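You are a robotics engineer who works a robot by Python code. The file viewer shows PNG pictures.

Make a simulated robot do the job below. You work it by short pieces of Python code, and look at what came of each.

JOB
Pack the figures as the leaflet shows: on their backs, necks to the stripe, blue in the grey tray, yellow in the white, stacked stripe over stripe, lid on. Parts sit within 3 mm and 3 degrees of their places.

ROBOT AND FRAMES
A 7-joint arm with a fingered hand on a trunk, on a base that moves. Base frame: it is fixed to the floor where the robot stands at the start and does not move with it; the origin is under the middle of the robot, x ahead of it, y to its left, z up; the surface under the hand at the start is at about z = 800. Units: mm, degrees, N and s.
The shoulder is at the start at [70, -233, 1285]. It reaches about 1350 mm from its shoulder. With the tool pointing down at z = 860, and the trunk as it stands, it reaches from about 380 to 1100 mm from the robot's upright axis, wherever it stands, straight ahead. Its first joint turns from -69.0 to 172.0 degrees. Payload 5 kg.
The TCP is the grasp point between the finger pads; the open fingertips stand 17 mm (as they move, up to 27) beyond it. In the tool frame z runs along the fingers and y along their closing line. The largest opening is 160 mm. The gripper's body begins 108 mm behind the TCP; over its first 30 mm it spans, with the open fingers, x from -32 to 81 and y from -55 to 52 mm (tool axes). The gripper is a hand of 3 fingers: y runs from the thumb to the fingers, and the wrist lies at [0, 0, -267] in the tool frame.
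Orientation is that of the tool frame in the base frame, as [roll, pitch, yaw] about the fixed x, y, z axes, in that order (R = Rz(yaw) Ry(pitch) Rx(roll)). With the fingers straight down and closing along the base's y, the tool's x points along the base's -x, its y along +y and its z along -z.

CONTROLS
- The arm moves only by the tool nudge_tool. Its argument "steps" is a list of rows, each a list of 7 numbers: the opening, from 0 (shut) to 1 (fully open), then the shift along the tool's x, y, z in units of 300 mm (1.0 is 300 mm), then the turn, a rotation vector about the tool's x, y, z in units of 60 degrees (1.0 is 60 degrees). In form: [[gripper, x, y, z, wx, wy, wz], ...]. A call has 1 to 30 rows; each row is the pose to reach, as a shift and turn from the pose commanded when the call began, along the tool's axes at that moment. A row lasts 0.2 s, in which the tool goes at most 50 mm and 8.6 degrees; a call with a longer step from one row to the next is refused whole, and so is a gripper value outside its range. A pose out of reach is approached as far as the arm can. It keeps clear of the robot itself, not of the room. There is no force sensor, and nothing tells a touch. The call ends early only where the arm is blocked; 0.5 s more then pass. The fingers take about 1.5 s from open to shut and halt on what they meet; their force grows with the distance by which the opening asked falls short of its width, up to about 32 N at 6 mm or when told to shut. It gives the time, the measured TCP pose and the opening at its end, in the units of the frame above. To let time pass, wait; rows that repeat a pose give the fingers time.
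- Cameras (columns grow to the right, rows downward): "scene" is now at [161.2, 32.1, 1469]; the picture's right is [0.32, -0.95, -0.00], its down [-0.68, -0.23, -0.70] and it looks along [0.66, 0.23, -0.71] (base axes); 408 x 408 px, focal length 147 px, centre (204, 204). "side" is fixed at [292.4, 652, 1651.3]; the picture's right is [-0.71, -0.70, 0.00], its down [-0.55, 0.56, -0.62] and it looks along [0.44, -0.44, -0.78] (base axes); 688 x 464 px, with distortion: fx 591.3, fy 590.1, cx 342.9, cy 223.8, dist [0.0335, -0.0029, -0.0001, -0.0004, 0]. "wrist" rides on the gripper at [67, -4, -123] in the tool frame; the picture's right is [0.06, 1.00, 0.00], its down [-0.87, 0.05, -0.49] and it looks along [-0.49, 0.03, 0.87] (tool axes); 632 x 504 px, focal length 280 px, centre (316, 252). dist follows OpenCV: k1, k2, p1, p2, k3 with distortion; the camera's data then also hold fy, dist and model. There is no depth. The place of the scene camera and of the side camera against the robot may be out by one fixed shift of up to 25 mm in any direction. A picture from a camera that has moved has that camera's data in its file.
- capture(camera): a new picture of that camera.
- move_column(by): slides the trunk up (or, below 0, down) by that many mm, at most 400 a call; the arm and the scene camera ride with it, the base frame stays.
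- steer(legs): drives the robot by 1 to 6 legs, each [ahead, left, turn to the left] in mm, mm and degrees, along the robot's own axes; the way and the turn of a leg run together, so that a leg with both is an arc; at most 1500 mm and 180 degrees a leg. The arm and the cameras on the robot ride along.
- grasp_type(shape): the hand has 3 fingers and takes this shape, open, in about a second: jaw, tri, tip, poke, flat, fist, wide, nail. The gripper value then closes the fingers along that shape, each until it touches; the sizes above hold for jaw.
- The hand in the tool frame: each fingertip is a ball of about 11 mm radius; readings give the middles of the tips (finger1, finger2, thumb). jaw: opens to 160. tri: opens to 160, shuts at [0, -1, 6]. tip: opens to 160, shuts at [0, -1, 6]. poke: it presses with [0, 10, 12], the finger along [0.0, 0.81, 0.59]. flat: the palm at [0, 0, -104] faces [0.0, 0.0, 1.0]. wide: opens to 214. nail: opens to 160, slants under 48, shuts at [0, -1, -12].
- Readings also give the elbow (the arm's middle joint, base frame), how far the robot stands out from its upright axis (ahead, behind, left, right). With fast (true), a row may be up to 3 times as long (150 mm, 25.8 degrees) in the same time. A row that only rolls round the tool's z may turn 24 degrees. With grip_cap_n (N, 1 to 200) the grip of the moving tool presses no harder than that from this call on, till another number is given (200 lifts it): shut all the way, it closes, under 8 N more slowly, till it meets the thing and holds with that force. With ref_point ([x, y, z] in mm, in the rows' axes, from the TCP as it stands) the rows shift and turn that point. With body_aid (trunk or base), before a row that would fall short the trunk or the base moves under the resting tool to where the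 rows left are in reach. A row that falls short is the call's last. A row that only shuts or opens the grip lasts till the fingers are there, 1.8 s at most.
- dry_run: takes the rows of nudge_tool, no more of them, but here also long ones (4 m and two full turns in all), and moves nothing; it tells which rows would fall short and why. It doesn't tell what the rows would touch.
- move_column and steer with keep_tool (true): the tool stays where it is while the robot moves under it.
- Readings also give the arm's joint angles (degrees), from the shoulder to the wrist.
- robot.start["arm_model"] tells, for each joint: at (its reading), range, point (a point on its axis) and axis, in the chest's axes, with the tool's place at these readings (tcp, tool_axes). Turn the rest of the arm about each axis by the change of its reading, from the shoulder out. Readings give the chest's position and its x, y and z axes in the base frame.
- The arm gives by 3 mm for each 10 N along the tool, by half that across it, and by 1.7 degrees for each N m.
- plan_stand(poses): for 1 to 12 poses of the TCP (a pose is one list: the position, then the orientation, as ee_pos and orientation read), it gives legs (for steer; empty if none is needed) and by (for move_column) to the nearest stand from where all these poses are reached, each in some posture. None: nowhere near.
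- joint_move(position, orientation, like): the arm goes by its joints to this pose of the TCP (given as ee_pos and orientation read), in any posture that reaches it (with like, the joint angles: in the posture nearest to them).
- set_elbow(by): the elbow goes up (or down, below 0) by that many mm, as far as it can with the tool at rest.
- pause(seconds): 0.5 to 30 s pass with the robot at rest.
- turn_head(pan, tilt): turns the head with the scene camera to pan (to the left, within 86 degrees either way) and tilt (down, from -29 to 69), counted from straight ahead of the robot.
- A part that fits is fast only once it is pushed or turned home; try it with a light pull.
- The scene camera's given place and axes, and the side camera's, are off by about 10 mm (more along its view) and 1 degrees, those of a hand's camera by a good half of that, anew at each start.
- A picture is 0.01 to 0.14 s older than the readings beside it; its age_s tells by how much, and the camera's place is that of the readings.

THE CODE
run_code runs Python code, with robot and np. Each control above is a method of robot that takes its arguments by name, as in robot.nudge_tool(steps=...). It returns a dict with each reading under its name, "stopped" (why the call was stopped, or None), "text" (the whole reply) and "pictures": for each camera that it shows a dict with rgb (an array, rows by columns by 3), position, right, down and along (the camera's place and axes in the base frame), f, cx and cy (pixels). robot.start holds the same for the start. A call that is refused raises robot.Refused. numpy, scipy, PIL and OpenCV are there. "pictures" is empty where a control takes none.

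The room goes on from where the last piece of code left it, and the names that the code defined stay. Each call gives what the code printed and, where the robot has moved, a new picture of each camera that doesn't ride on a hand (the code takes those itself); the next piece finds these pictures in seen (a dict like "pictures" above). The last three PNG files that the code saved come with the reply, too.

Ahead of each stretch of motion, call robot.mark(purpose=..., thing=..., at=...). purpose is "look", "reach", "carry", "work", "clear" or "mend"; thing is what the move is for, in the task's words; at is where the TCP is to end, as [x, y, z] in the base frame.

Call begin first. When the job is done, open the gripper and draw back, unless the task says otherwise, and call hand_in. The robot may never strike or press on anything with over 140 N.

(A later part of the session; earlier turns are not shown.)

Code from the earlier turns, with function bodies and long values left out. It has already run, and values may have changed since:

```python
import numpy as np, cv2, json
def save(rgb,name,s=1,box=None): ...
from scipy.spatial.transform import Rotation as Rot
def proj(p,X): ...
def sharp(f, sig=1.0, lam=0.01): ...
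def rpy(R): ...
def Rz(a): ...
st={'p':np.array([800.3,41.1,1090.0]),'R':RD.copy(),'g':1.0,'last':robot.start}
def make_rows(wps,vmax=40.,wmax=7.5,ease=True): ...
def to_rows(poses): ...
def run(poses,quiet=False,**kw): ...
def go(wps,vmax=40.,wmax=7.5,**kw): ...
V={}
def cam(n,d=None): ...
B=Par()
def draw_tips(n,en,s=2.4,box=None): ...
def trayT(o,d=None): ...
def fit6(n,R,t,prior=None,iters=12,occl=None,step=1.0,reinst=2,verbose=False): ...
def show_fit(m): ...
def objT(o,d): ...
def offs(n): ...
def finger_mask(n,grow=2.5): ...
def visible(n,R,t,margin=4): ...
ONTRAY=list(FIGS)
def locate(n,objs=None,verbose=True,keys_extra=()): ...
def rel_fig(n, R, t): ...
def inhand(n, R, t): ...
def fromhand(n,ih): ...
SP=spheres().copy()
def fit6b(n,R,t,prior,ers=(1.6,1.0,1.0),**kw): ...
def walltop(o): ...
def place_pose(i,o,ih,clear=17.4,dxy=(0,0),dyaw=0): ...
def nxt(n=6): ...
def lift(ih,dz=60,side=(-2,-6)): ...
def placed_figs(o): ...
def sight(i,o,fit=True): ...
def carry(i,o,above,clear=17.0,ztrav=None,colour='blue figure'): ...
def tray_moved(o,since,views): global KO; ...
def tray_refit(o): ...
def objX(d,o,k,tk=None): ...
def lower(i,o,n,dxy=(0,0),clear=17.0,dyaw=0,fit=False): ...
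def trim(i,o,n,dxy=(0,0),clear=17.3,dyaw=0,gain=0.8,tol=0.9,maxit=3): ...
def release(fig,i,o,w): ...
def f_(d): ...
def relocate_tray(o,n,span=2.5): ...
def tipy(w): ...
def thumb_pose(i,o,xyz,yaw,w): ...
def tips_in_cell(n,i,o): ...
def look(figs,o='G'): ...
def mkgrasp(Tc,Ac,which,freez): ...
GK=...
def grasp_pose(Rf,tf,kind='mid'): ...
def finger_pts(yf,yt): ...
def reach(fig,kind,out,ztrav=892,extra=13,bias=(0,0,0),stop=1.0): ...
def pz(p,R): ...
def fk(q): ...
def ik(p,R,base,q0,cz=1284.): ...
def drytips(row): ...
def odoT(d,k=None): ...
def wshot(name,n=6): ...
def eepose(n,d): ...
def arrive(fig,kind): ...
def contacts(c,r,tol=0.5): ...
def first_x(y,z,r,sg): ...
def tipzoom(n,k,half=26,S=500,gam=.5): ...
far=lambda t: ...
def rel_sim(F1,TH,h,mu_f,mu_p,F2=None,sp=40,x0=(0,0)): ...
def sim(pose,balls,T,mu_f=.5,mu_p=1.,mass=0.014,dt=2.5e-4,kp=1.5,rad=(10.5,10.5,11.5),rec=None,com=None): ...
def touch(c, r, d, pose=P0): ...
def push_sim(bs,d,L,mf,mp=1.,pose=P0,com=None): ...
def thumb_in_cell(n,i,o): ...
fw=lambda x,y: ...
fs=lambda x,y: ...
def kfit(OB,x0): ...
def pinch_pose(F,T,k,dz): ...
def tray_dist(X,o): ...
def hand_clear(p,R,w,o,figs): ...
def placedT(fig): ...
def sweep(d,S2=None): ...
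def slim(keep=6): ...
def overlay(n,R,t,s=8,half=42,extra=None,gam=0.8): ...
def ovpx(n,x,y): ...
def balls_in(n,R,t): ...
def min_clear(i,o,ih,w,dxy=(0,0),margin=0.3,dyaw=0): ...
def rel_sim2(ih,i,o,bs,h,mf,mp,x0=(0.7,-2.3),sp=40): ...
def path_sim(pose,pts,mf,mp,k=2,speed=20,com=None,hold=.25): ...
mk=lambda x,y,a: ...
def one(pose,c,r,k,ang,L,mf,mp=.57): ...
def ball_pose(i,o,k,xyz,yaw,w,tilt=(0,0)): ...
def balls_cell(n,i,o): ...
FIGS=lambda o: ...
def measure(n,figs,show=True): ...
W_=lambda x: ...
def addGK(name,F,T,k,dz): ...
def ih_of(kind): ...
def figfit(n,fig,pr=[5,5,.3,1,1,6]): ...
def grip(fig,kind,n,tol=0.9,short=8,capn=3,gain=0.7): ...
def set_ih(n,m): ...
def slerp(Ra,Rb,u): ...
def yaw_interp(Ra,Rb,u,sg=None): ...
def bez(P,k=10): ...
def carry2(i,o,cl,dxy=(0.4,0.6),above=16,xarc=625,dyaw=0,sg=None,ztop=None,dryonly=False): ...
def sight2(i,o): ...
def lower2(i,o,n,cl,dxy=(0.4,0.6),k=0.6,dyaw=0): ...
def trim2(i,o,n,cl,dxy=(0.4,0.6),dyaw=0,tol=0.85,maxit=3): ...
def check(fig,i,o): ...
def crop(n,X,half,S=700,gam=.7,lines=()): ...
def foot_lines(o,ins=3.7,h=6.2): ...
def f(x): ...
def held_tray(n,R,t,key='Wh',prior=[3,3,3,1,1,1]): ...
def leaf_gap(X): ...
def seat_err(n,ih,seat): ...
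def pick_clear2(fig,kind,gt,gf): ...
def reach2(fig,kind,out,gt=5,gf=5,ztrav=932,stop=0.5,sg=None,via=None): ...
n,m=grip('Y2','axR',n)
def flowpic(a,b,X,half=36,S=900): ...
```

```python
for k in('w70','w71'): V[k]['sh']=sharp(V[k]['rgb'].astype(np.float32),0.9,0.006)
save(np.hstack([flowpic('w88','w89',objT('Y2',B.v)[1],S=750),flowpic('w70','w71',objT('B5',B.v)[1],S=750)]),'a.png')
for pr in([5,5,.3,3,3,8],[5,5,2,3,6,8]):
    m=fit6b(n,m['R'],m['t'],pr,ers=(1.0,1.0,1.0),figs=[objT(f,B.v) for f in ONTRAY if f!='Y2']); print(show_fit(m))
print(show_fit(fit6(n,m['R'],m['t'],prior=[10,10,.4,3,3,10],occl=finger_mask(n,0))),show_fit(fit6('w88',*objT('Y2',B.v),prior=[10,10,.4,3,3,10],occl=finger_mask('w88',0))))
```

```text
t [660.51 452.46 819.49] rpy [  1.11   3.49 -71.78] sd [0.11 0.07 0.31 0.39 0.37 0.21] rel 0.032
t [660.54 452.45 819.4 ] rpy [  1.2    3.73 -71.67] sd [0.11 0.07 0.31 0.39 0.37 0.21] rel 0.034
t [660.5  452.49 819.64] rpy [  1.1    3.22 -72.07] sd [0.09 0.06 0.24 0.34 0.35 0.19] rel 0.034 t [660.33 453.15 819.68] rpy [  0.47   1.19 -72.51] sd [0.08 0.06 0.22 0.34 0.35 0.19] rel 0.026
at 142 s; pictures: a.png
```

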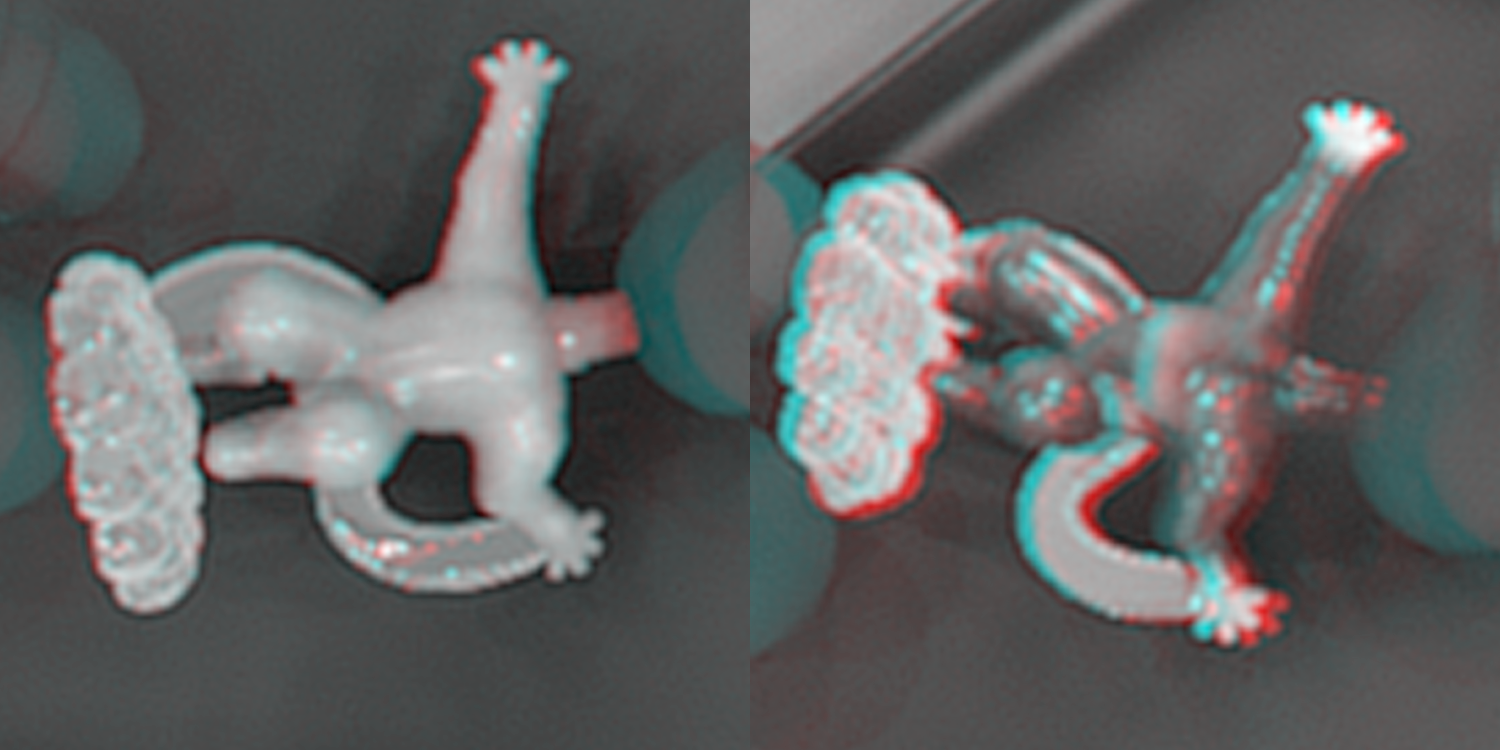

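```python
addGK('axR',[-39.4,1.3,11.2],[35.8,0.3,0.5],0,-2.0); addGK('axL',[-39.4,.3,11.2],[35.8,0,0.5],1,-2.5)
Rf,tf=objT('Y2',B.v); pg,Rg=grasp_pose(Rf,tf,'axR'); te,Re=eepose('w88',B.v); d=(pg-te)*.75; print(Rf.T@(pg-te))
robot.mark(purpose='mend',thing='yellow figure',at=pg.round(1).tolist())
run([(st['p'].copy(),st['R'].copy(),59/160),(st['p']+d,Rg@Re.T@st['R'],59/160)],quiet=True)
n=nxt(); locate(n,['Y4','Y5'],verbose=False)
n,m=grip('Y2','axR',n)
```

```text
axR ([0.16, 8.41, 10.74], np.float64(167.97), np.float64(52.4), (np.float64(-1.98), np.float64(9.33)))
axL ([0.01, -7.57, 10.62], np.float64(190.98), np.float64(52.3), (np.float64(3.05), np.float64(9.29)))
[-1.4   0.47 -0.93]
w90 err in fig [ 0.06 -0.31 -0.69] yaw -0.41 fig [ 0.26 -0.13  0.  ] [  0.45   0.79 -72.65] rel 0.029
{'t': 144.2, 'ee_pos': [667.4, 456.0, 830.5], 'orientation': [171.1, -4.1, -175.3], 'width': 47.7, 'fingertips': [[14.9, 35.5, 6.2], [-15.1, 33.0, 6.3], [0.2, -34.8, 4.7]], 'joint angles': [93.9, 9.3, -107.5, 115.3, -63.8, -1.5, 100.7], 'stopped': None}
err [-0.63  0.35  0.79] [ 0.03  0.3  -0.13]
w91 t [660.8  455.46 819.77] rpy [ -0.18   1.33 -71.36] sd [0.12 0.08 0.32 0.41 0.37 0.22] rel 0.031 TCP in fig (array([1.91, 7.05, 9.98]), array([ 7.67,  3.55, 75.98])) [[-35.7, 0.9, 9.4], [-28.4, 30.0, 7.5], [35.2, -1.8, 0.7]]
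at 144 s; pictures: scene, side, a.png
```

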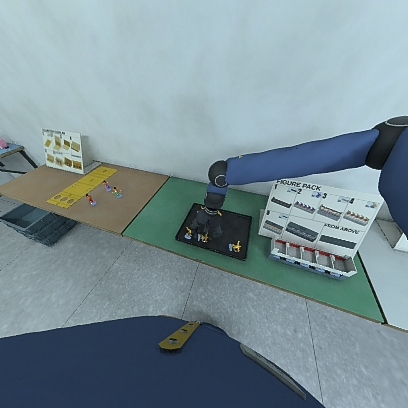

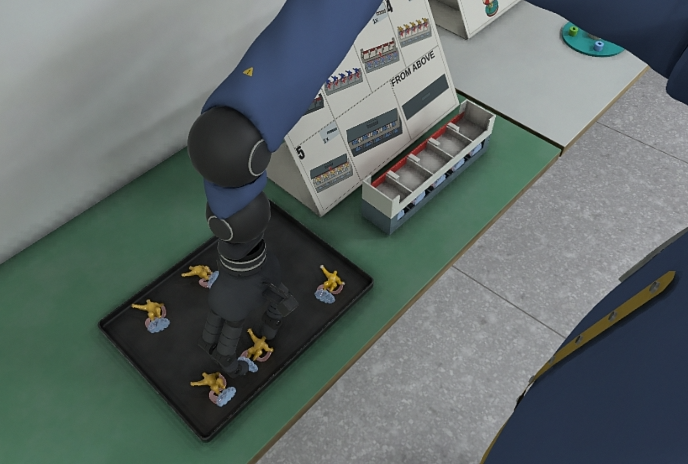

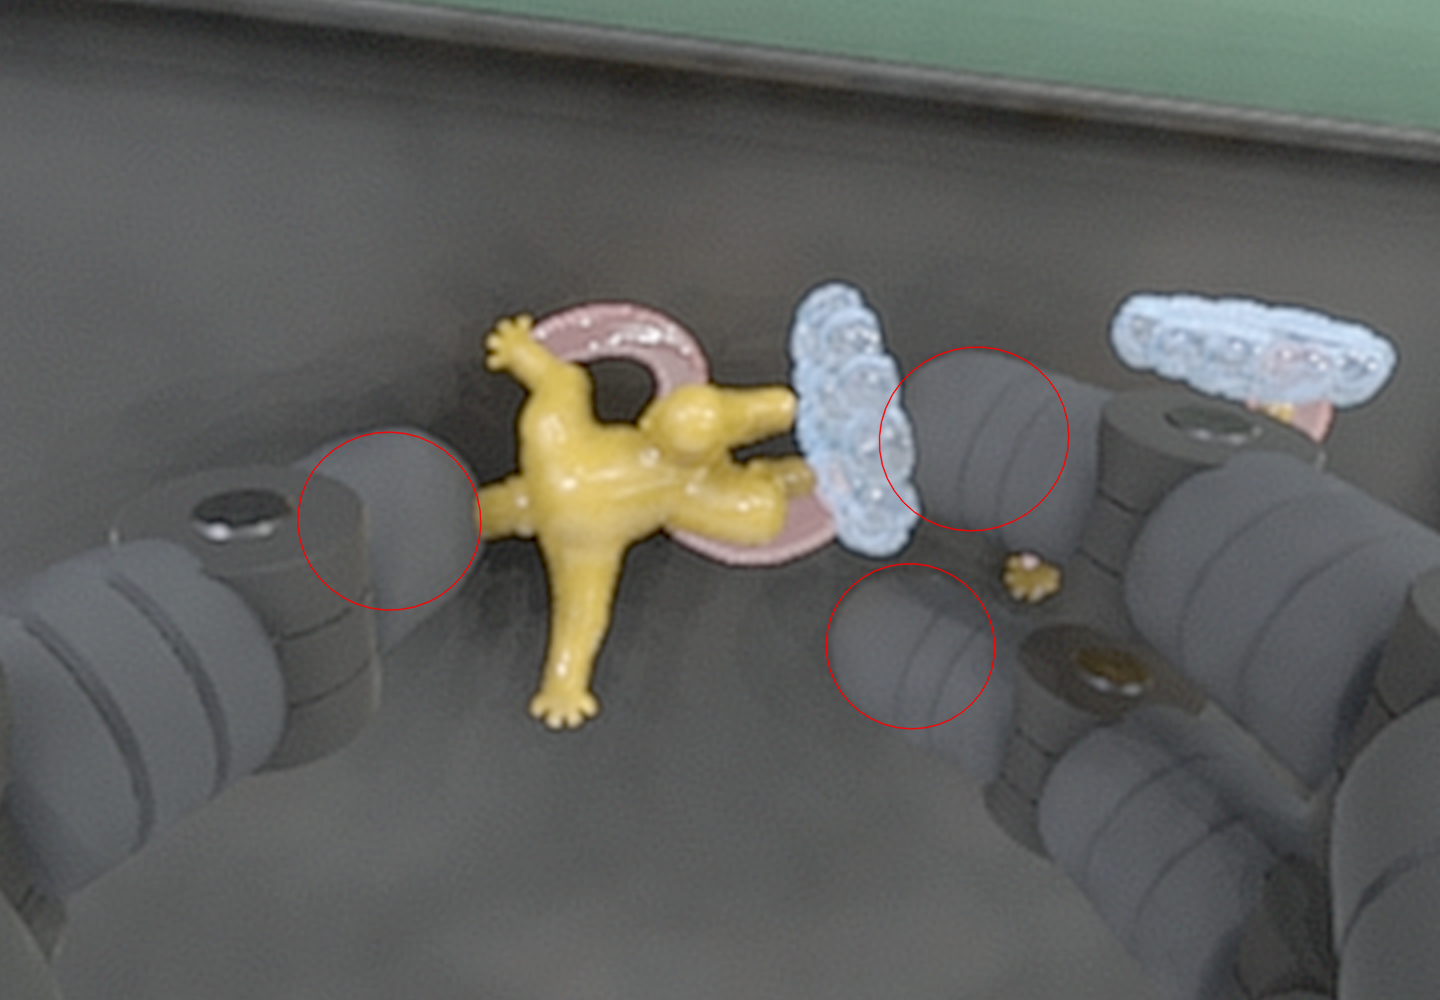

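```python
ONTRAY.remove('Y2'); IH=set_ih(n,m); ph,Rh=place_pose(1,'W',IH,22)
robot.mark(purpose='carry',thing='yellow figure',at=ph.round(1).tolist())
n,m=lift(IH,dz=58,side=(-1,-8)); print(balls_in(n,m['R'],m['t']))
```

```text
{'t': 145.5, 'ee_pos': [666.3, 447.8, 887.5], 'orientation': [171.0, -4.1, -175.3], 'width': 47.7, 'fingertips': [[14.9, 35.5, 6.2], [-15.1, 33.0, 6.3], [0.2, -34.8, 4.7]], 'joint angles': [97.9, 10.8, -104.4, 118.1, -65.6, 2.6, 103.0], 'stopped': None}
err [-0.73  0.15 -0.21] [ 0.13  0.31 -0.14]
t [658.97 447.21 877.9 ] rpy [ -0.42   1.26 -71.52] sd [0.12 0.08 0.32 0.41 0.37 0.22] rel 0.029
(array([1.81, 7.15, 9.65]), array([ 7.86,  3.36, 76.08]))
tips in fig [[-36.7, 1.3, 9.2], [-27.2, 29.8, 7.0], [34.5, -1.7, 0.3]]
[[-35.8, 0.9, 9.1], [-28.6, 30.0, 7.3], [35.1, -1.7, 0.3]]
at 145 s; pictures: scene, side, a.png
```

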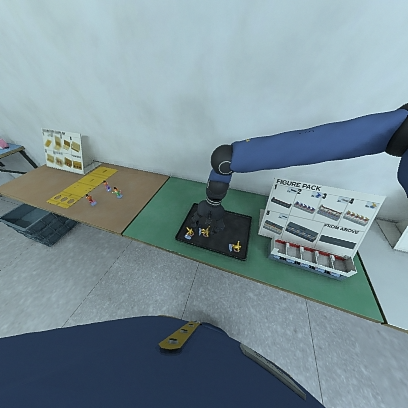

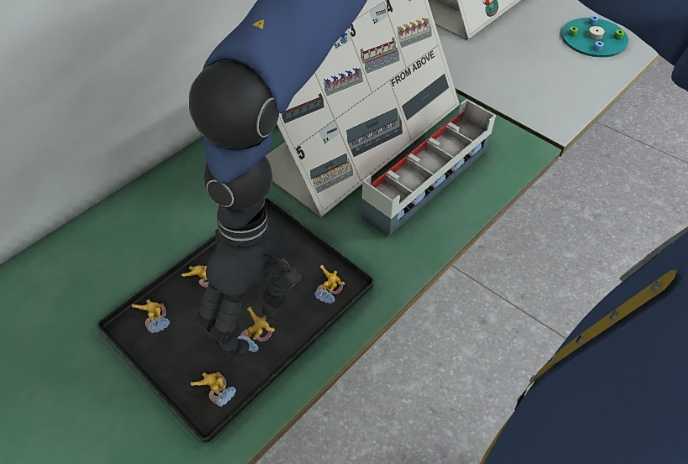

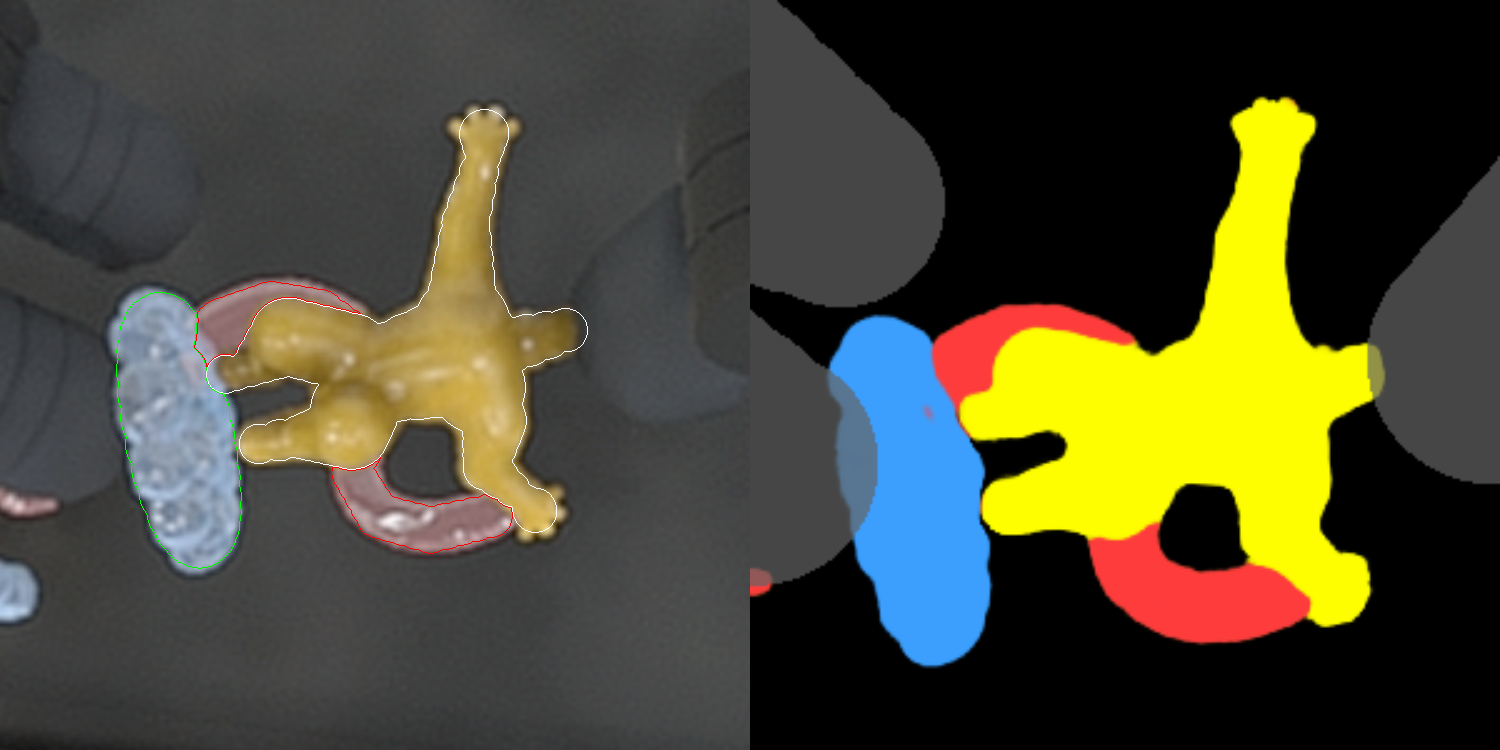

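```python
def carry2(i,o,cl,dxy=(1.1,1.2),above=16,xarc=625,dyaw=0,sg=None,ztop=None,dryonly=False):
    ph,Rh=place_pose(i,o,IH,cl,dxy,dyaw); p0=st['p'].copy(); R0=st['R'].copy(); zt=(walltop(o)+65) if ztop is None else ztop; e=np.r_[ph[0]-8,ph[1],zt]
    wps=[(q,yaw_interp(R0,Rh,min(1,u*1.05),sg),None,45) for q,u in bez([p0,[xarc+25,p0[1]*.6+e[1]*.4,max(zt,p0[2])+15],[xarc-25,e[1]+10,zt+8],e])]; k=len(make_rows(wps,45,8.2))
    wps+=[(ph+[-1,0,max(above+6,zt-ph[2]-10)],Rh,None,20),(ph+[0,0,above],Rh,None,16)]
    poses=make_rows(wps,45,8.2); dr=robot.dry_run(steps=to_rows([poses[int(j)] for j in np.linspace(0,len(poses)-1,min(30,len(poses)))]))['text']
    fp=np.vstack([finger_pts(*tipy(48))[:,:4],np.c_[SP[:,:3]@IH[0].T+IH[1],SP[:,3]]]); gaps=[(tray_dist(fp[:,:3]@R.T+q,o)-fp[:,3]).min() for q,R,g in poses]
    print(len(poses),dr.split('\n')[0],'gaps',np.round(gaps[-9:],1))
    if dryonly: return poses
    assert dr.startswith('every row'),dr; assert min(gaps)>2.5
    run(poses); return sight2(i,o)
print([rel_sim2(IH,1,'W',[[-37.6,.9,9.8],[-29,30,7.3],[36,-1.7,0.3]],11.5,mf,mp)[1] for mf,mp in((.5,.57),(.3,.57))])
cl=min_clear(1,'W',IH,47.7,(1.1,1.)); print(cl)
n,m=carry2(1,'W',cl,dxy=(1.1,1.))
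```

```text
[array([ 0.4, -1.4, -0.3,  0.1, -0. ,  3.8]), array([-0.9, -0.9, -0.3,  0.1, -0. , -1.4])]
22.0
13 every row is in reach gaps [73.6 40.  15.9 22.  34.  40.6 34.7 20.4 13.6]
{'t': 148.4, 'ee_pos': [705.3, 59.0, 908.8], 'orientation': [171.0, -4.3, -103.2], 'width': 47.6, 'fingertips': [[14.9, 35.5, 6.2], [-15.1, 33.0, 6.3], [0.2, -34.8, 4.7]], 'joint angles': [111.7, 42.7, -121.5, 126.0, -71.6, 12.5, 3.2], 'stopped': None}
err [ 0.41 -1.11 -0.01] [-0.23  0.14 -0.07]
w93 edges 189/190 cross 136 med 0.13 e_w93 [ 0.13  0.49  0.38  0.   -0.    0.01] tcp [705.17  59.17 908.51]
IH (array([ 2.65, -2.76, 27.81]), array([-0.14,  0.09, -0.03])) fit (array([ 2.65, -2.41, 27.61]), array([-1.13,  1.54,  0.6 ])) rel 0.028 [[-35.7, 0.5, 9.5], [-28.3, 29.5, 8.1], [35.1, -2.3, 1.0]] {'tray': [23.0, 20.8, 13.7]}
at 148 s; pictures: scene, side, a.png
```

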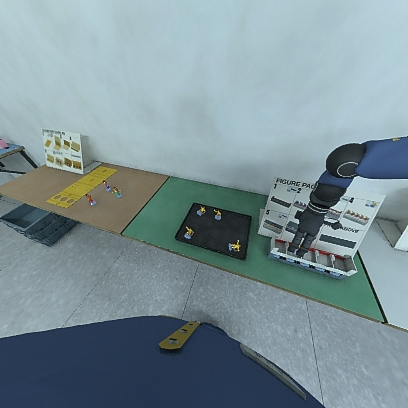

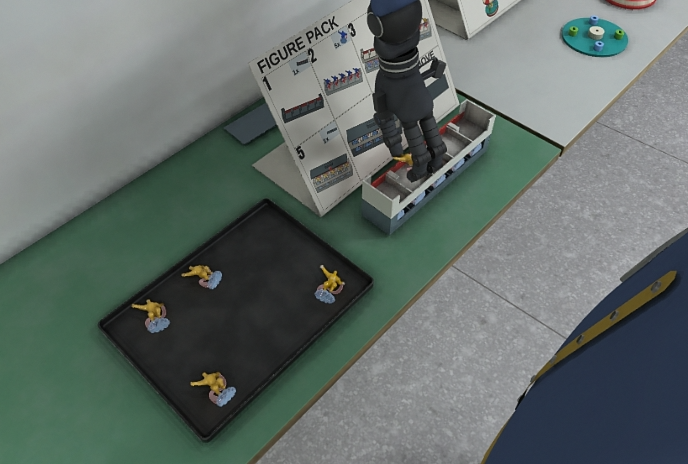

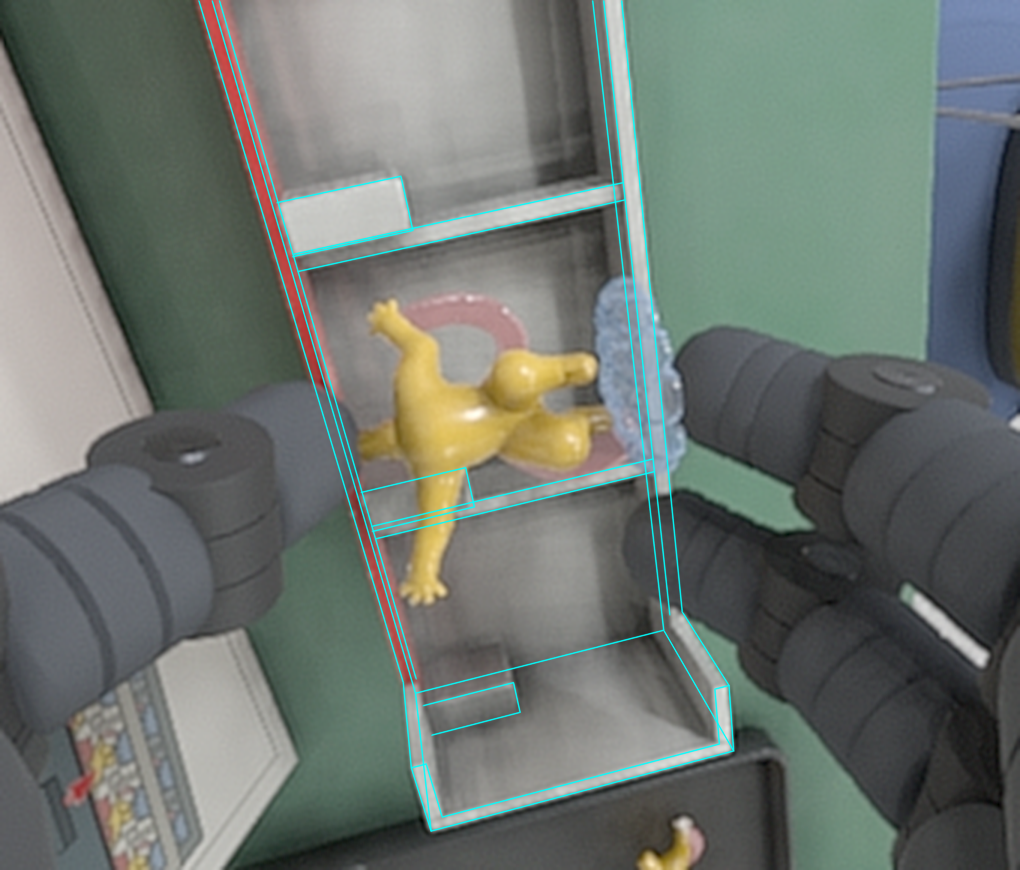

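```python
IH=inhand(n,Rz(rpy(m['R'])[2]-.45*rpy(m['R'])[1]),(m['t']+fromhand(n,IH)[1])/2); DXY=(1.0,0.4)
n,m=lower2(1,'W',n,cl+.2,dxy=DXY,k=.8)
n,ok=trim2(1,'W',n,cl+.2,dxy=DXY)
if ok: n,m=release('Y2',1,'W',60)
```

```text
{'t': 149.7, 'ee_pos': [705.4, 60.2, 893.0], 'orientation': [171.0, -4.3, -103.2], 'width': 47.6, 'fingertips': [[14.9, 35.5, 6.2], [-15.1, 33.0, 6.3], [0.2, -34.8, 4.7]], 'joint angles': [110.3, 42.5, -121.7, 125.7, -71.0, 11.0, 3.2], 'stopped': None}
err [ 0.81  0.09 -0.22] [-0.23  0.14 -0.16]
w94 edges 190/190 cross 136 med 0.15 e_w94 [-0.12  0.28  1.04  0.    0.    0.01] tcp [705.01  60.41 893.82]
IH (array([ 2.49, -1.34, 13.02]), array([-0.  ,  0.02, -0.13])) fit (array([ 2.52, -1.19, 13.08]), array([-0.76,  1.71,  0.45])) rel 0.026 [[-35.7, 0.5, 9.2], [-28.4, 29.5, 7.6], [35.1, -2.2, 0.9]] {'tray': [8.3, 6.5, 1.5]}
err [0.21 1.05 0.81] -0.13
w95 edges 191/191 cross 136 med 0.16 e_w95 [-0.13  0.21  0.99 -0.01  0.    0.01] tcp [704.74  60.   893.46]
IH (array([ 2.24, -1.74, 12.65]), array([ 0.08, -0.07, -0.12])) fit (array([ 2.25, -1.59, 12.71]), array([-0.74,  1.68,  0.45])) rel 0.026 [[-35.7, 0.5, 9.2], [-28.4, 29.5, 7.6], [35.1, -2.2, 0.9]] {'tray': [8.0, 6.0, 1.1]}
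err [-0.06  0.64  0.45] -0.12
{'t': 151.2, 'ee_pos': [704.8, 58.2, 892.4], 'orientation': [171.0, -4.2, -103.2], 'width': 60.6, 'fingertips': [[15.5, 40.4, 5.6], [-15.0, 40.0, 5.7], [0.3, -42.3, 5.1]], 'joint angles': [110.3, 42.6, -121.8, 125.8, -71.0, 10.9, 3.2], 'stopped': None}
err [ 0.36 -1.17 -0.34] [-0.13  0.12 -0.26]
w96 edges 208/208 cross 143 med 0.18 e_w96 [-0.47  0.63  0.39  0.    0.   -0.  ] tcp [704.38  59.38 893.08]
Y2 LIES [ 5.03 -3.8  -0.25] [-0.    1.95 -1.12] yaw~-2.2 rel 0.028
hand (array([ 3.95,  4.58, 22.27]), array([ 8.99,  4.2 , 76.51]))
at 151 s; pictures: scene, side, a.png, b.png
```

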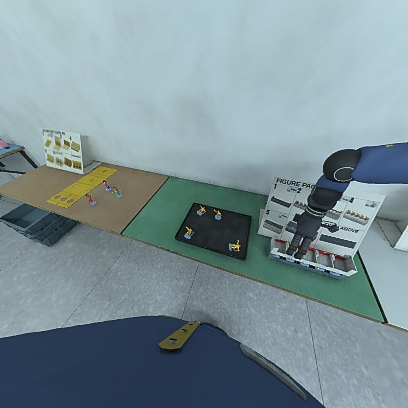

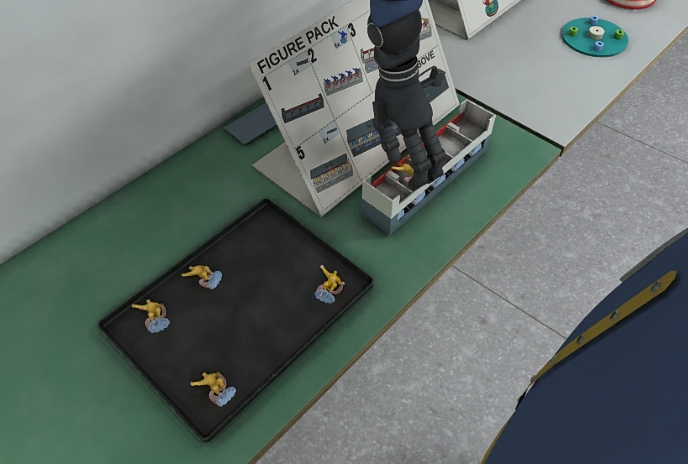

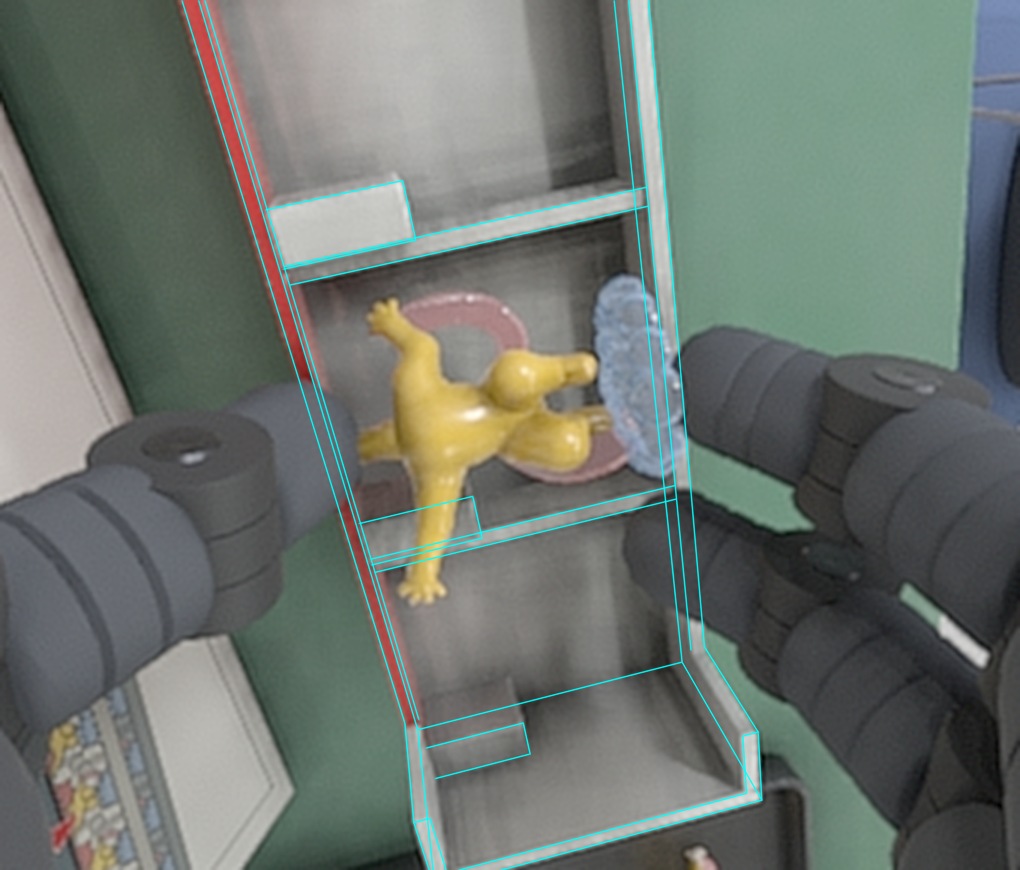

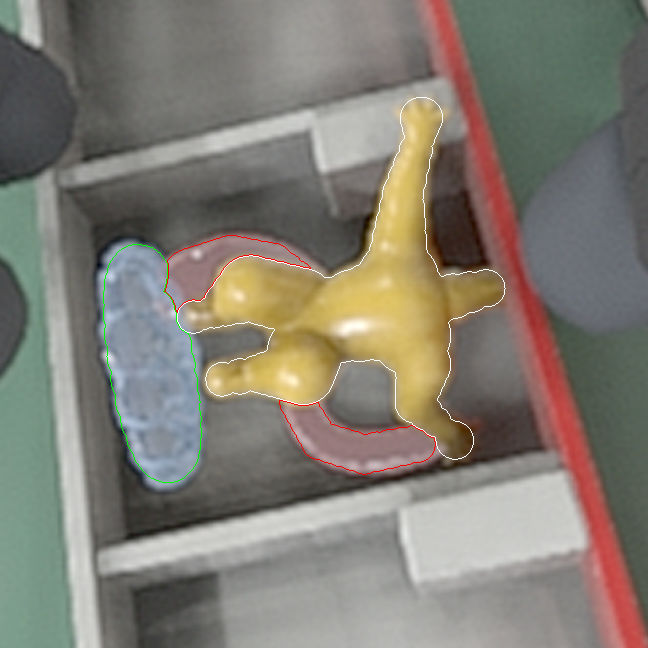

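```python
P3=mk(5.0,-3.8,-1.8)
for y in(-2,0): print(one(P3,[30,y,17.8],11.5,2,175,4.0,.5))
ps,Rs=ball_pose(1,'W',2,[25.5,-1.3,17.8],80,80); dp,dR=offs(n); p0=st['p'].copy(); Rt,tt=trayT('W')
print(hand_clear(ps,Rs,80,'W',FIGS('W')),hand_clear(ps+[-4,0,0],Rs,80,'W',FIGS('W')))
robot.mark(purpose='mend',thing='yellow figure',at=(ps+[-4,0,0]).round(1).tolist())
go([(p0+[0,0,8],slerp(st['R'],Rs,.3),68/160,8),(ps+dp*.7+[14,0,3],dR@Rs,81/160,14),(ps+dp*.7+[5,0,.3],dR@Rs,81/160,8),(ps+dp*.7,dR@Rs,81/160,4)])
n=look(['Y2'],'W'); print(balls_cell(n,1,'W'))
```

```text
(array([25.3, -1.6, 17.8]), array([ 1.1, -3.6,  0.1, -1.4]), np.float64(0.15))
(array([24.5,  0.5, 17.8]), array([ 1.3, -3.7,  0.1, -1. ]), np.float64(0.16))
{'tray': [35.4, 30.6, 3.9], 'Y2': [43.9, 44.5, -0.3]} {'tray': [39.2, 34.3, 4.0], 'Y2': [47.9, 48.1, -2.1]}
{'t': 152.7, 'ee_pos': [676.2, 63.3, 892.8], 'orientation': [179.9, 0.1, -99.5], 'width': 80.2, 'fingertips': [[14.8, 50.5, 5.2], [-14.0, 49.9, 7.4], [0.5, -52.1, 4.8]], 'joint angles': [110.9, 46.0, -121.9, 135.5, -68.4, -1.6, 5.3], 'stopped': None}
err [ 0.96  1.   -0.17] [-0.02  0.19 -0.05]
w97 edges 209/210 cross 135 med 0.22 e_w97 [-0.8   0.45  0.32 -0.02  0.01  0.  ] tcp [674.81  63.21 892.84]
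Y2 LIES [ 4.63 -3.66 -0.22] [-0.58 -0.3  -1.74] yaw~-1.6 rel 0.030
tips [[-77.9, 2.6, 16.8], [-72.4, 30.8, 14.7], [25.7, -0.8, 17.2]]
[[-78.1   2.4  15.8]
 [-73.   32.   15.9]
 [ 25.3  -0.2  17.4]]
at 153 s; pictures: scene, side, b.png
```

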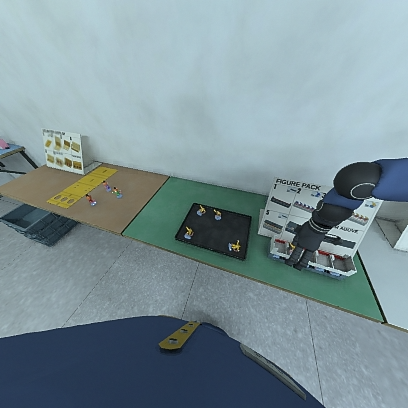

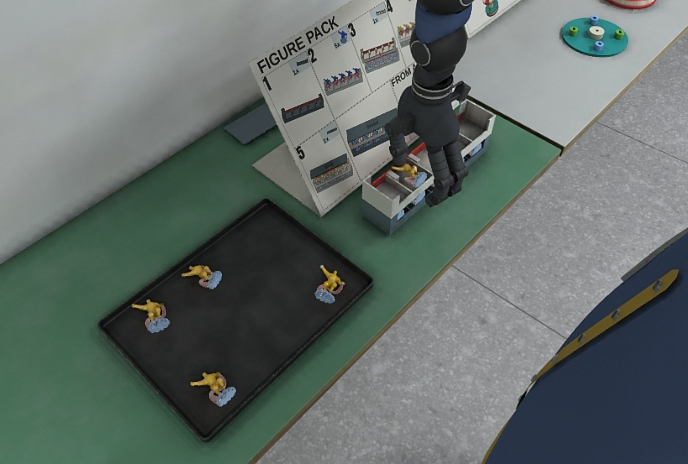

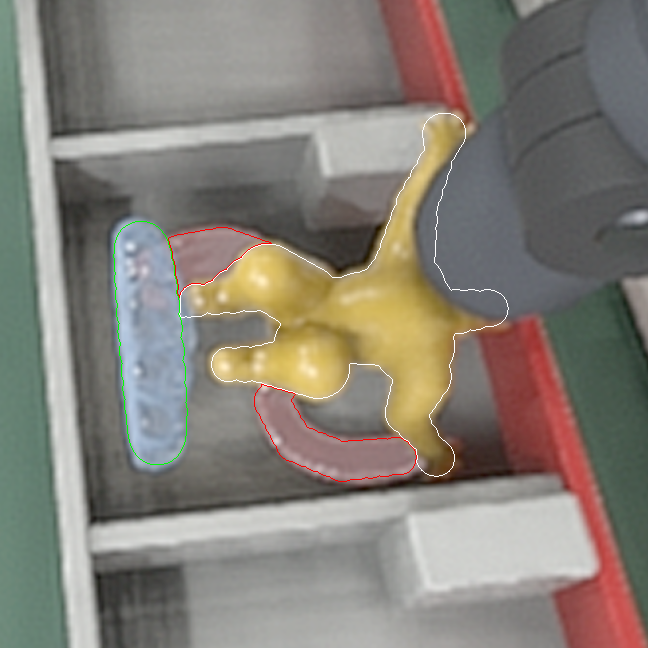

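```python
p0=st['p'].copy(); run([(p0+[-1.7,.2,0],st['R'],st['g']),(p0+[-3.5,.5,0],st['R'],st['g'])])
n=look(['Y2'],'W'); print(balls_cell(n,1,'W'))
```

```text
{'t': 153.7, 'ee_pos': [671.8, 62.3, 892.1], 'orientation': [179.8, 0.1, -99.5], 'width': 80.3, 'fingertips': [[14.8, 50.5, 5.2], [-14.0, 49.9, 7.4], [0.5, -52.1, 4.8]], 'joint angles': [110.9, 46.2, -121.9, 136.0, -68.5, -1.7, 5.6], 'stopped': None}
err [ 0.06 -0.5  -0.87] [-0.    0.29 -0.05]
w98 edges 214/214 cross 140 med 0.28 e_w98 [-1.35  0.31  0.52  0.    0.01 -0.01] tcp [670.51  62.45 892.97]
Y2 LIES [ 1.03 -4.24 -0.33] [-0.19 -0.13 -0.68] yaw~-0.6 rel 0.026
tips [[-82.2, 1.8, 17.1], [-76.7, 30.1, 14.9], [21.4, -1.5, 17.2]]
[[-82.5   1.6  16.1]
 [-77.4  31.2  16.1]
 [ 21.   -0.9  17.4]]
at 154 s; pictures: scene, side, b.png
```

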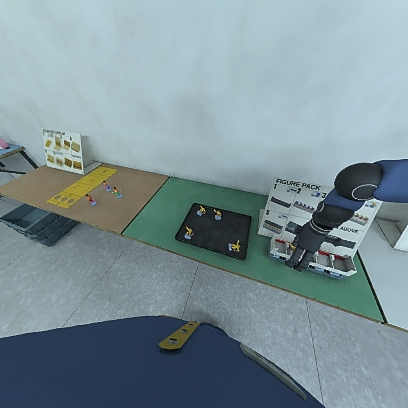

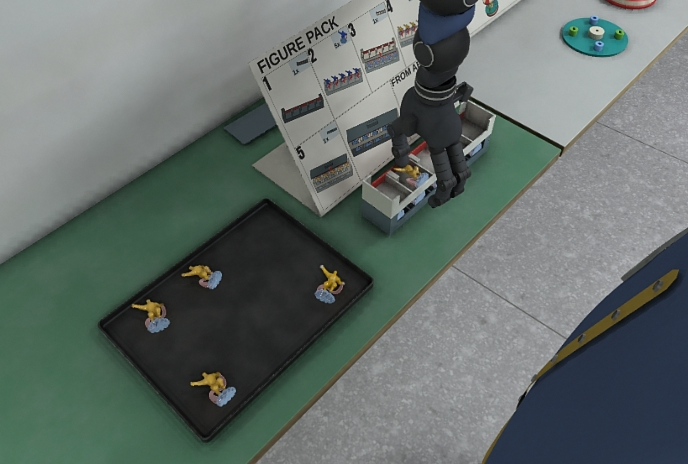

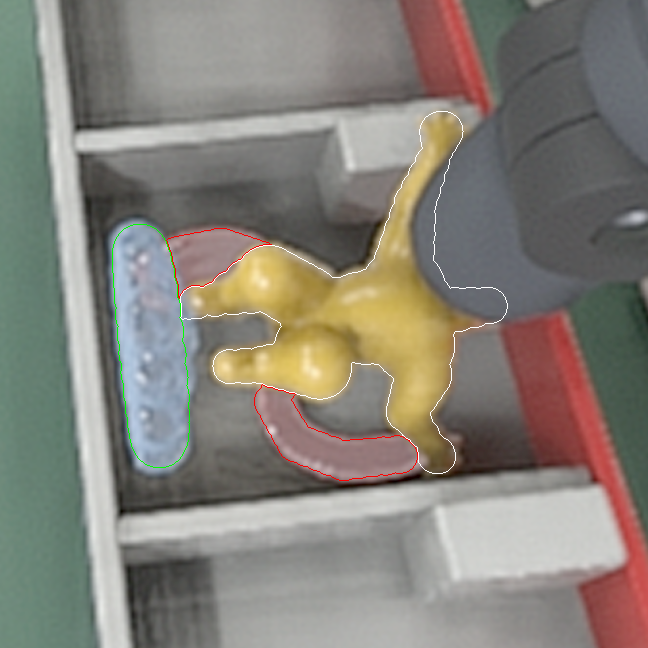

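```python
addGK('axR',[-38.9,2.0,11.4],[36.3,1.1,1.0],0,-2.0); addGK('axL',[-38.9,.5,11.4],[36.3,0.4,1.0],1,-2.5)
def grip(fig,kind,n,tol=0.9,short=8,capn=3,gain=0.72,xoff=0.):
    w=GK[kind][2]
    for it in range(4):
        m=figfit(n,fig); a=rpy(m['R']); Rf=Rz(.5*(a[2]-.55*a[1])+.5*B.v[fig][2]); t0=objT(fig,B.v)[1]
        c=cam(n)['position']; tf=c+(m['t']-c)*(t0[2]-c[2])/(m['t'][2]-c[2]); pg,Rg=grasp_pose(Rf,tf,kind); pg=pg+Rg[:,1]*xoff
        te,Re=eepose(n,B.v); err=te-pg; ae=np.degrees(Rot.from_matrix(Re@Rg.T).as_rotvec()[2]); el=Rf.T@err; print(n,'err in fig',el,'yaw %.2f'%ae,'fig',tf-t0,a,'rel %.3f'%m['rel'])
        if (np.abs(el)/[1.4,1,1]).max()<tol*(1+.12*it) and abs(ae)<1.2: break
        if it==3: print('NOT CLOSED'); return n,None
        g=st['g']-3.5/160 if (st['g']*160-w>7.5 and el[2]<3) else st['g']; d=-gain*err
        if el[2]>3: d[2]=-err[2]+.3; ps=[(st['p']+d*[1,1,.5],Rz(-ae*gain)@st['R'],g),(st['p']+d,Rz(-ae*gain)@st['R'],g)]
        else: ps=[(st['p']+d,Rz(-ae*gain)@st['R'],g)]
        r=run(ps,quiet=True); n=nxt(5)
        if any(visible(n,*objT(f,B.v))>.85 for f in ONTRAY): locate(n,verbose=False)
    r=run([(st['p'].copy(),st['R'].copy(),(w-short)/160)],grip_cap_n=capn)
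    n=nxt(); B.v['e_'+n][:3]=(te-eepose(n,B.v)[0])*.6
    m=figfit(n,fig,[5,5,.3,3,3,8]); print(n,show_fit(m),'TCP in fig',rel_fig(n,m['R'],m['t']),balls_in(n,m['R'],m['t']))
    save(draw_tips(n,n,3,(150,110,510,360)),'a.png'); return n,m
slim(); print(pick_clear2('Y3','axR',2.6,5))
n=reach2('Y3','axR',[(3,0,2,4),(6,0,14,12),(6,4,42,28)],gt=2.6,gf=5,stop=6,ztrav=940)
```

```text
axR ([0.63, 9.16, 11.09], np.float64(168.04), np.float64(52.3), (np.float64(-2.0), np.float64(9.1)))
axL ([0.51, -7.27, 10.96], np.float64(191.14), np.float64(52.3), (np.float64(3.12), np.float64(9.07)))
([22.6, 50.1, 1.7], 'Y5', 129.6)
15 tray gap 16.0 every row is in reach
{'t': 157.0, 'ee_pos': [674.6, 297.5, 835.4], 'orientation': [171.2, -4.0, -168.1], 'width': 60.6, 'fingertips': [[14.1, 40.4, 5.9], [-14.9, 40.4, 6.5], [0.1, -43.4, 5.1]], 'joint angles': [98.5, 24.8, -113.4, 124.8, -61.0, -0.4, 86.1], 'stopped': None}
err [ 1.98  0.06 -1.49] [ 0.26  0.23 -0.32]
w99 ['Y3', 'Y5'] [ 0.34 -0.27 -0.6  -0.01  0.01  0.13] t [664.23 293.13 819.4 ] rpy [  0.62   1.21 -65.42] sd [0.1  0.08 0.32 0.39 0.37 0.21] rel 0.031 [664.23 293.14 -66.13]
TCP in fig (array([ 0.27, 11.98, 15.72]), array([ 8.77,  4.02, 78.18])) want ([0.63, 9.16, 11.09], np.float64(168.04)) [[-43.3, 5.8, 16.9], [-37.2, 35.1, 14.8], [39.9, 2.9, 4.8]]
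at 157 s; pictures: scene, side, a.png
```

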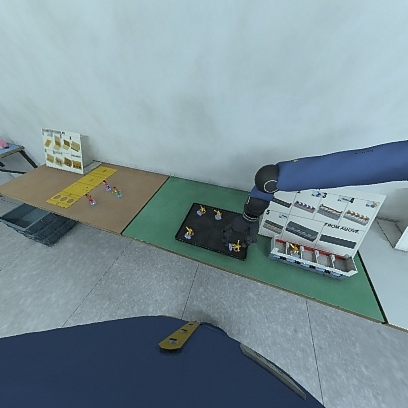

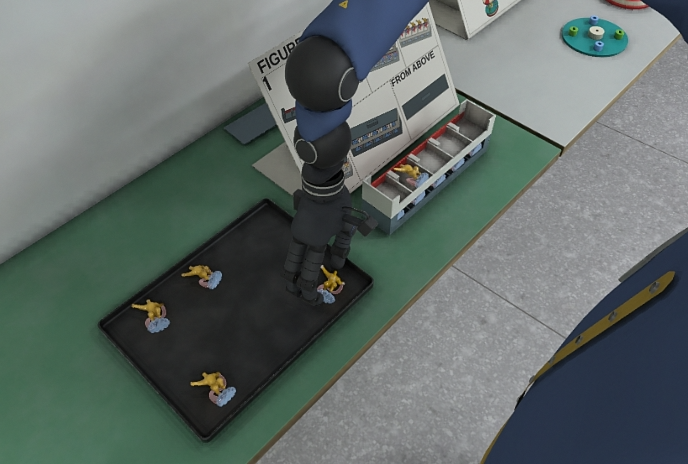

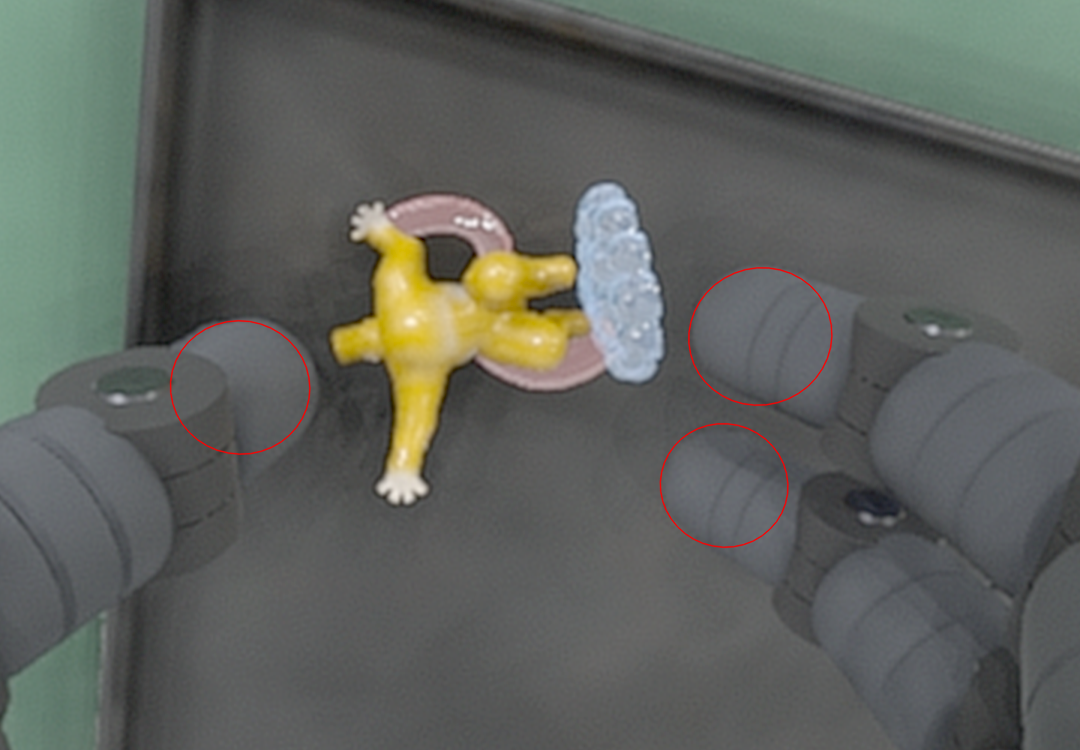

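```python
n,m=grip('Y3','axR',n,xoff=0.5,gain=0.65)
```

```text
w99 err in fig [0.1  2.79 4.56] yaw -0.19 fig [-0.06 -0.06  0.  ] [  0.62   1.21 -65.42] rel 0.031
w100 err in fig [-0.19  0.14  0.68] yaw -0.16 fig [-0.07 -0.08  0.  ] [  0.74   1.41 -65.27] rel 0.033
{'t': 158.6, 'ee_pos': [673.5, 296.2, 832.6], 'orientation': [171.2, -3.9, -167.8], 'width': 48.7, 'fingertips': [[15.0, 35.4, 5.9], [-15.4, 31.3, 5.3], [-0.1, -35.9, 4.2]], 'joint angles': [98.2, 24.9, -113.6, 125.0, -60.9, -0.9, 86.0], 'stopped': None}
err [ 2.56 -0.56 -0.03] [ 0.28  0.13 -0.14]
w101 t [664.62 294.15 819.59] rpy [  0.78   2.14 -64.78] sd [0.11 0.09 0.32 0.4  0.38 0.22] rel 0.029 TCP in fig (array([ 0.91,  8.85, 12.08]), array([ 6.51,  4.11, 76.71])) [[-37.0, 2.3, 11.0], [-30.2, 31.4, 8.8], [34.9, 0.2, 3.5]]
at 159 s; pictures: scene, side, a.png
```

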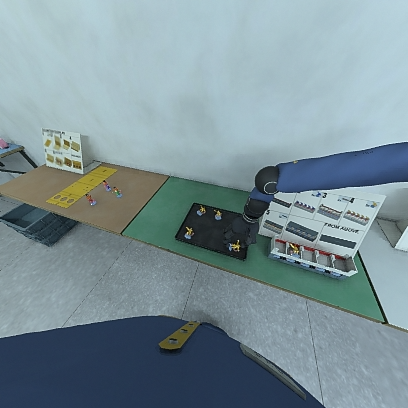

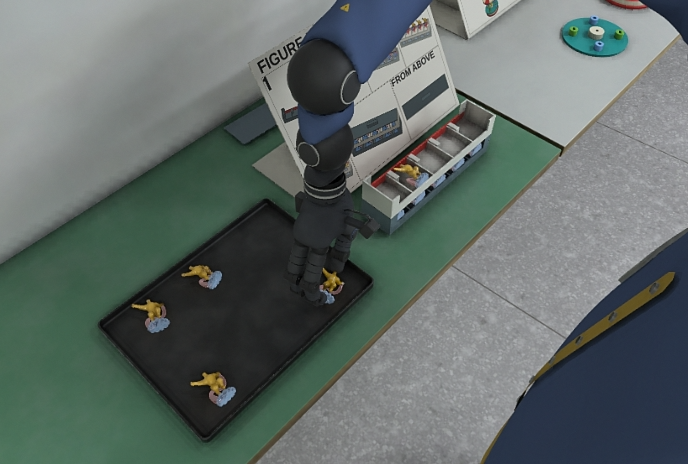

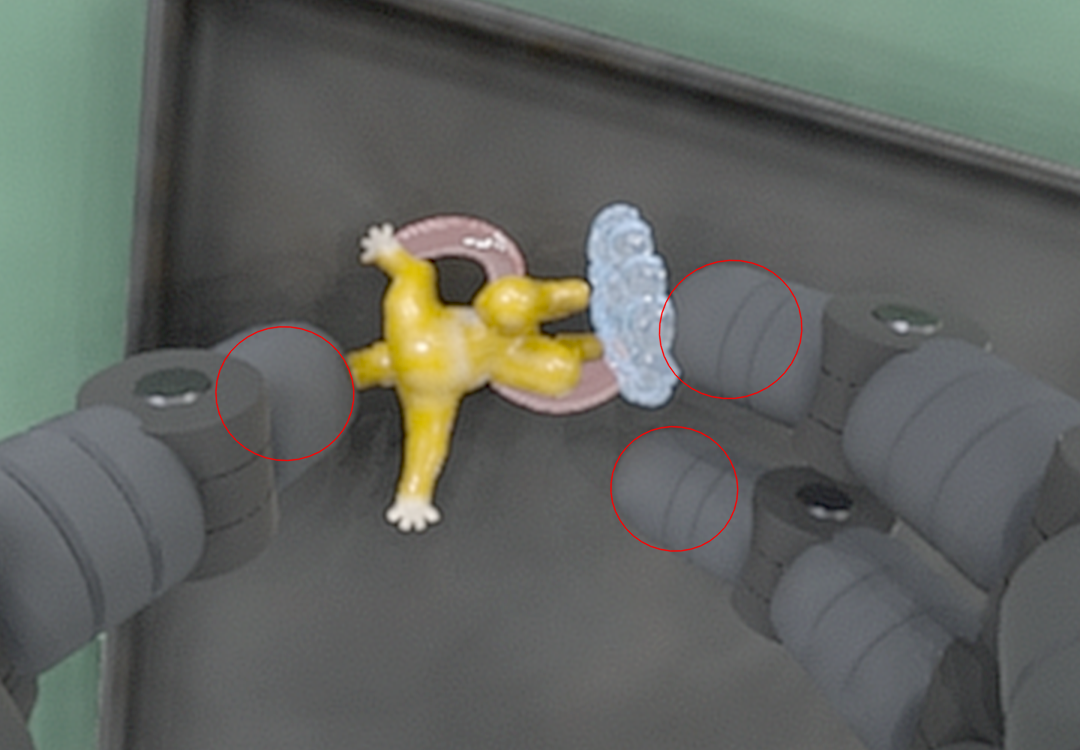

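```python
import inspect
print(GK)
save(draw_tips('w101','w101',3,(150,110,510,360)),'a.png')
```

```text
{'mid': ([-1.8, 0, 8.5], 180, 51, (0, 1.0)), 'right': ([-3.19, 15.71, 15.22], np.float64(170.6), np.float64(40.8), (np.float64(5.3), np.float64(2.9))), 'left': ([0.92, -7.37, 11.43], np.float64(192.1), np.float64(48.2), (np.float64(-5.8), np.float64(4.0))), 'axL': ([0.51, -7.27, 10.96], np.float64(191.14), np.float64(52.3), (np.float64(3.12), np.float64(9.07))), 'axR': ([0.63, 9.16, 11.09], np.float64(168.04), np.float64(52.3), (np.float64(-2.0), np.float64(9.1)))}
at 159 s; pictures: a.png
```

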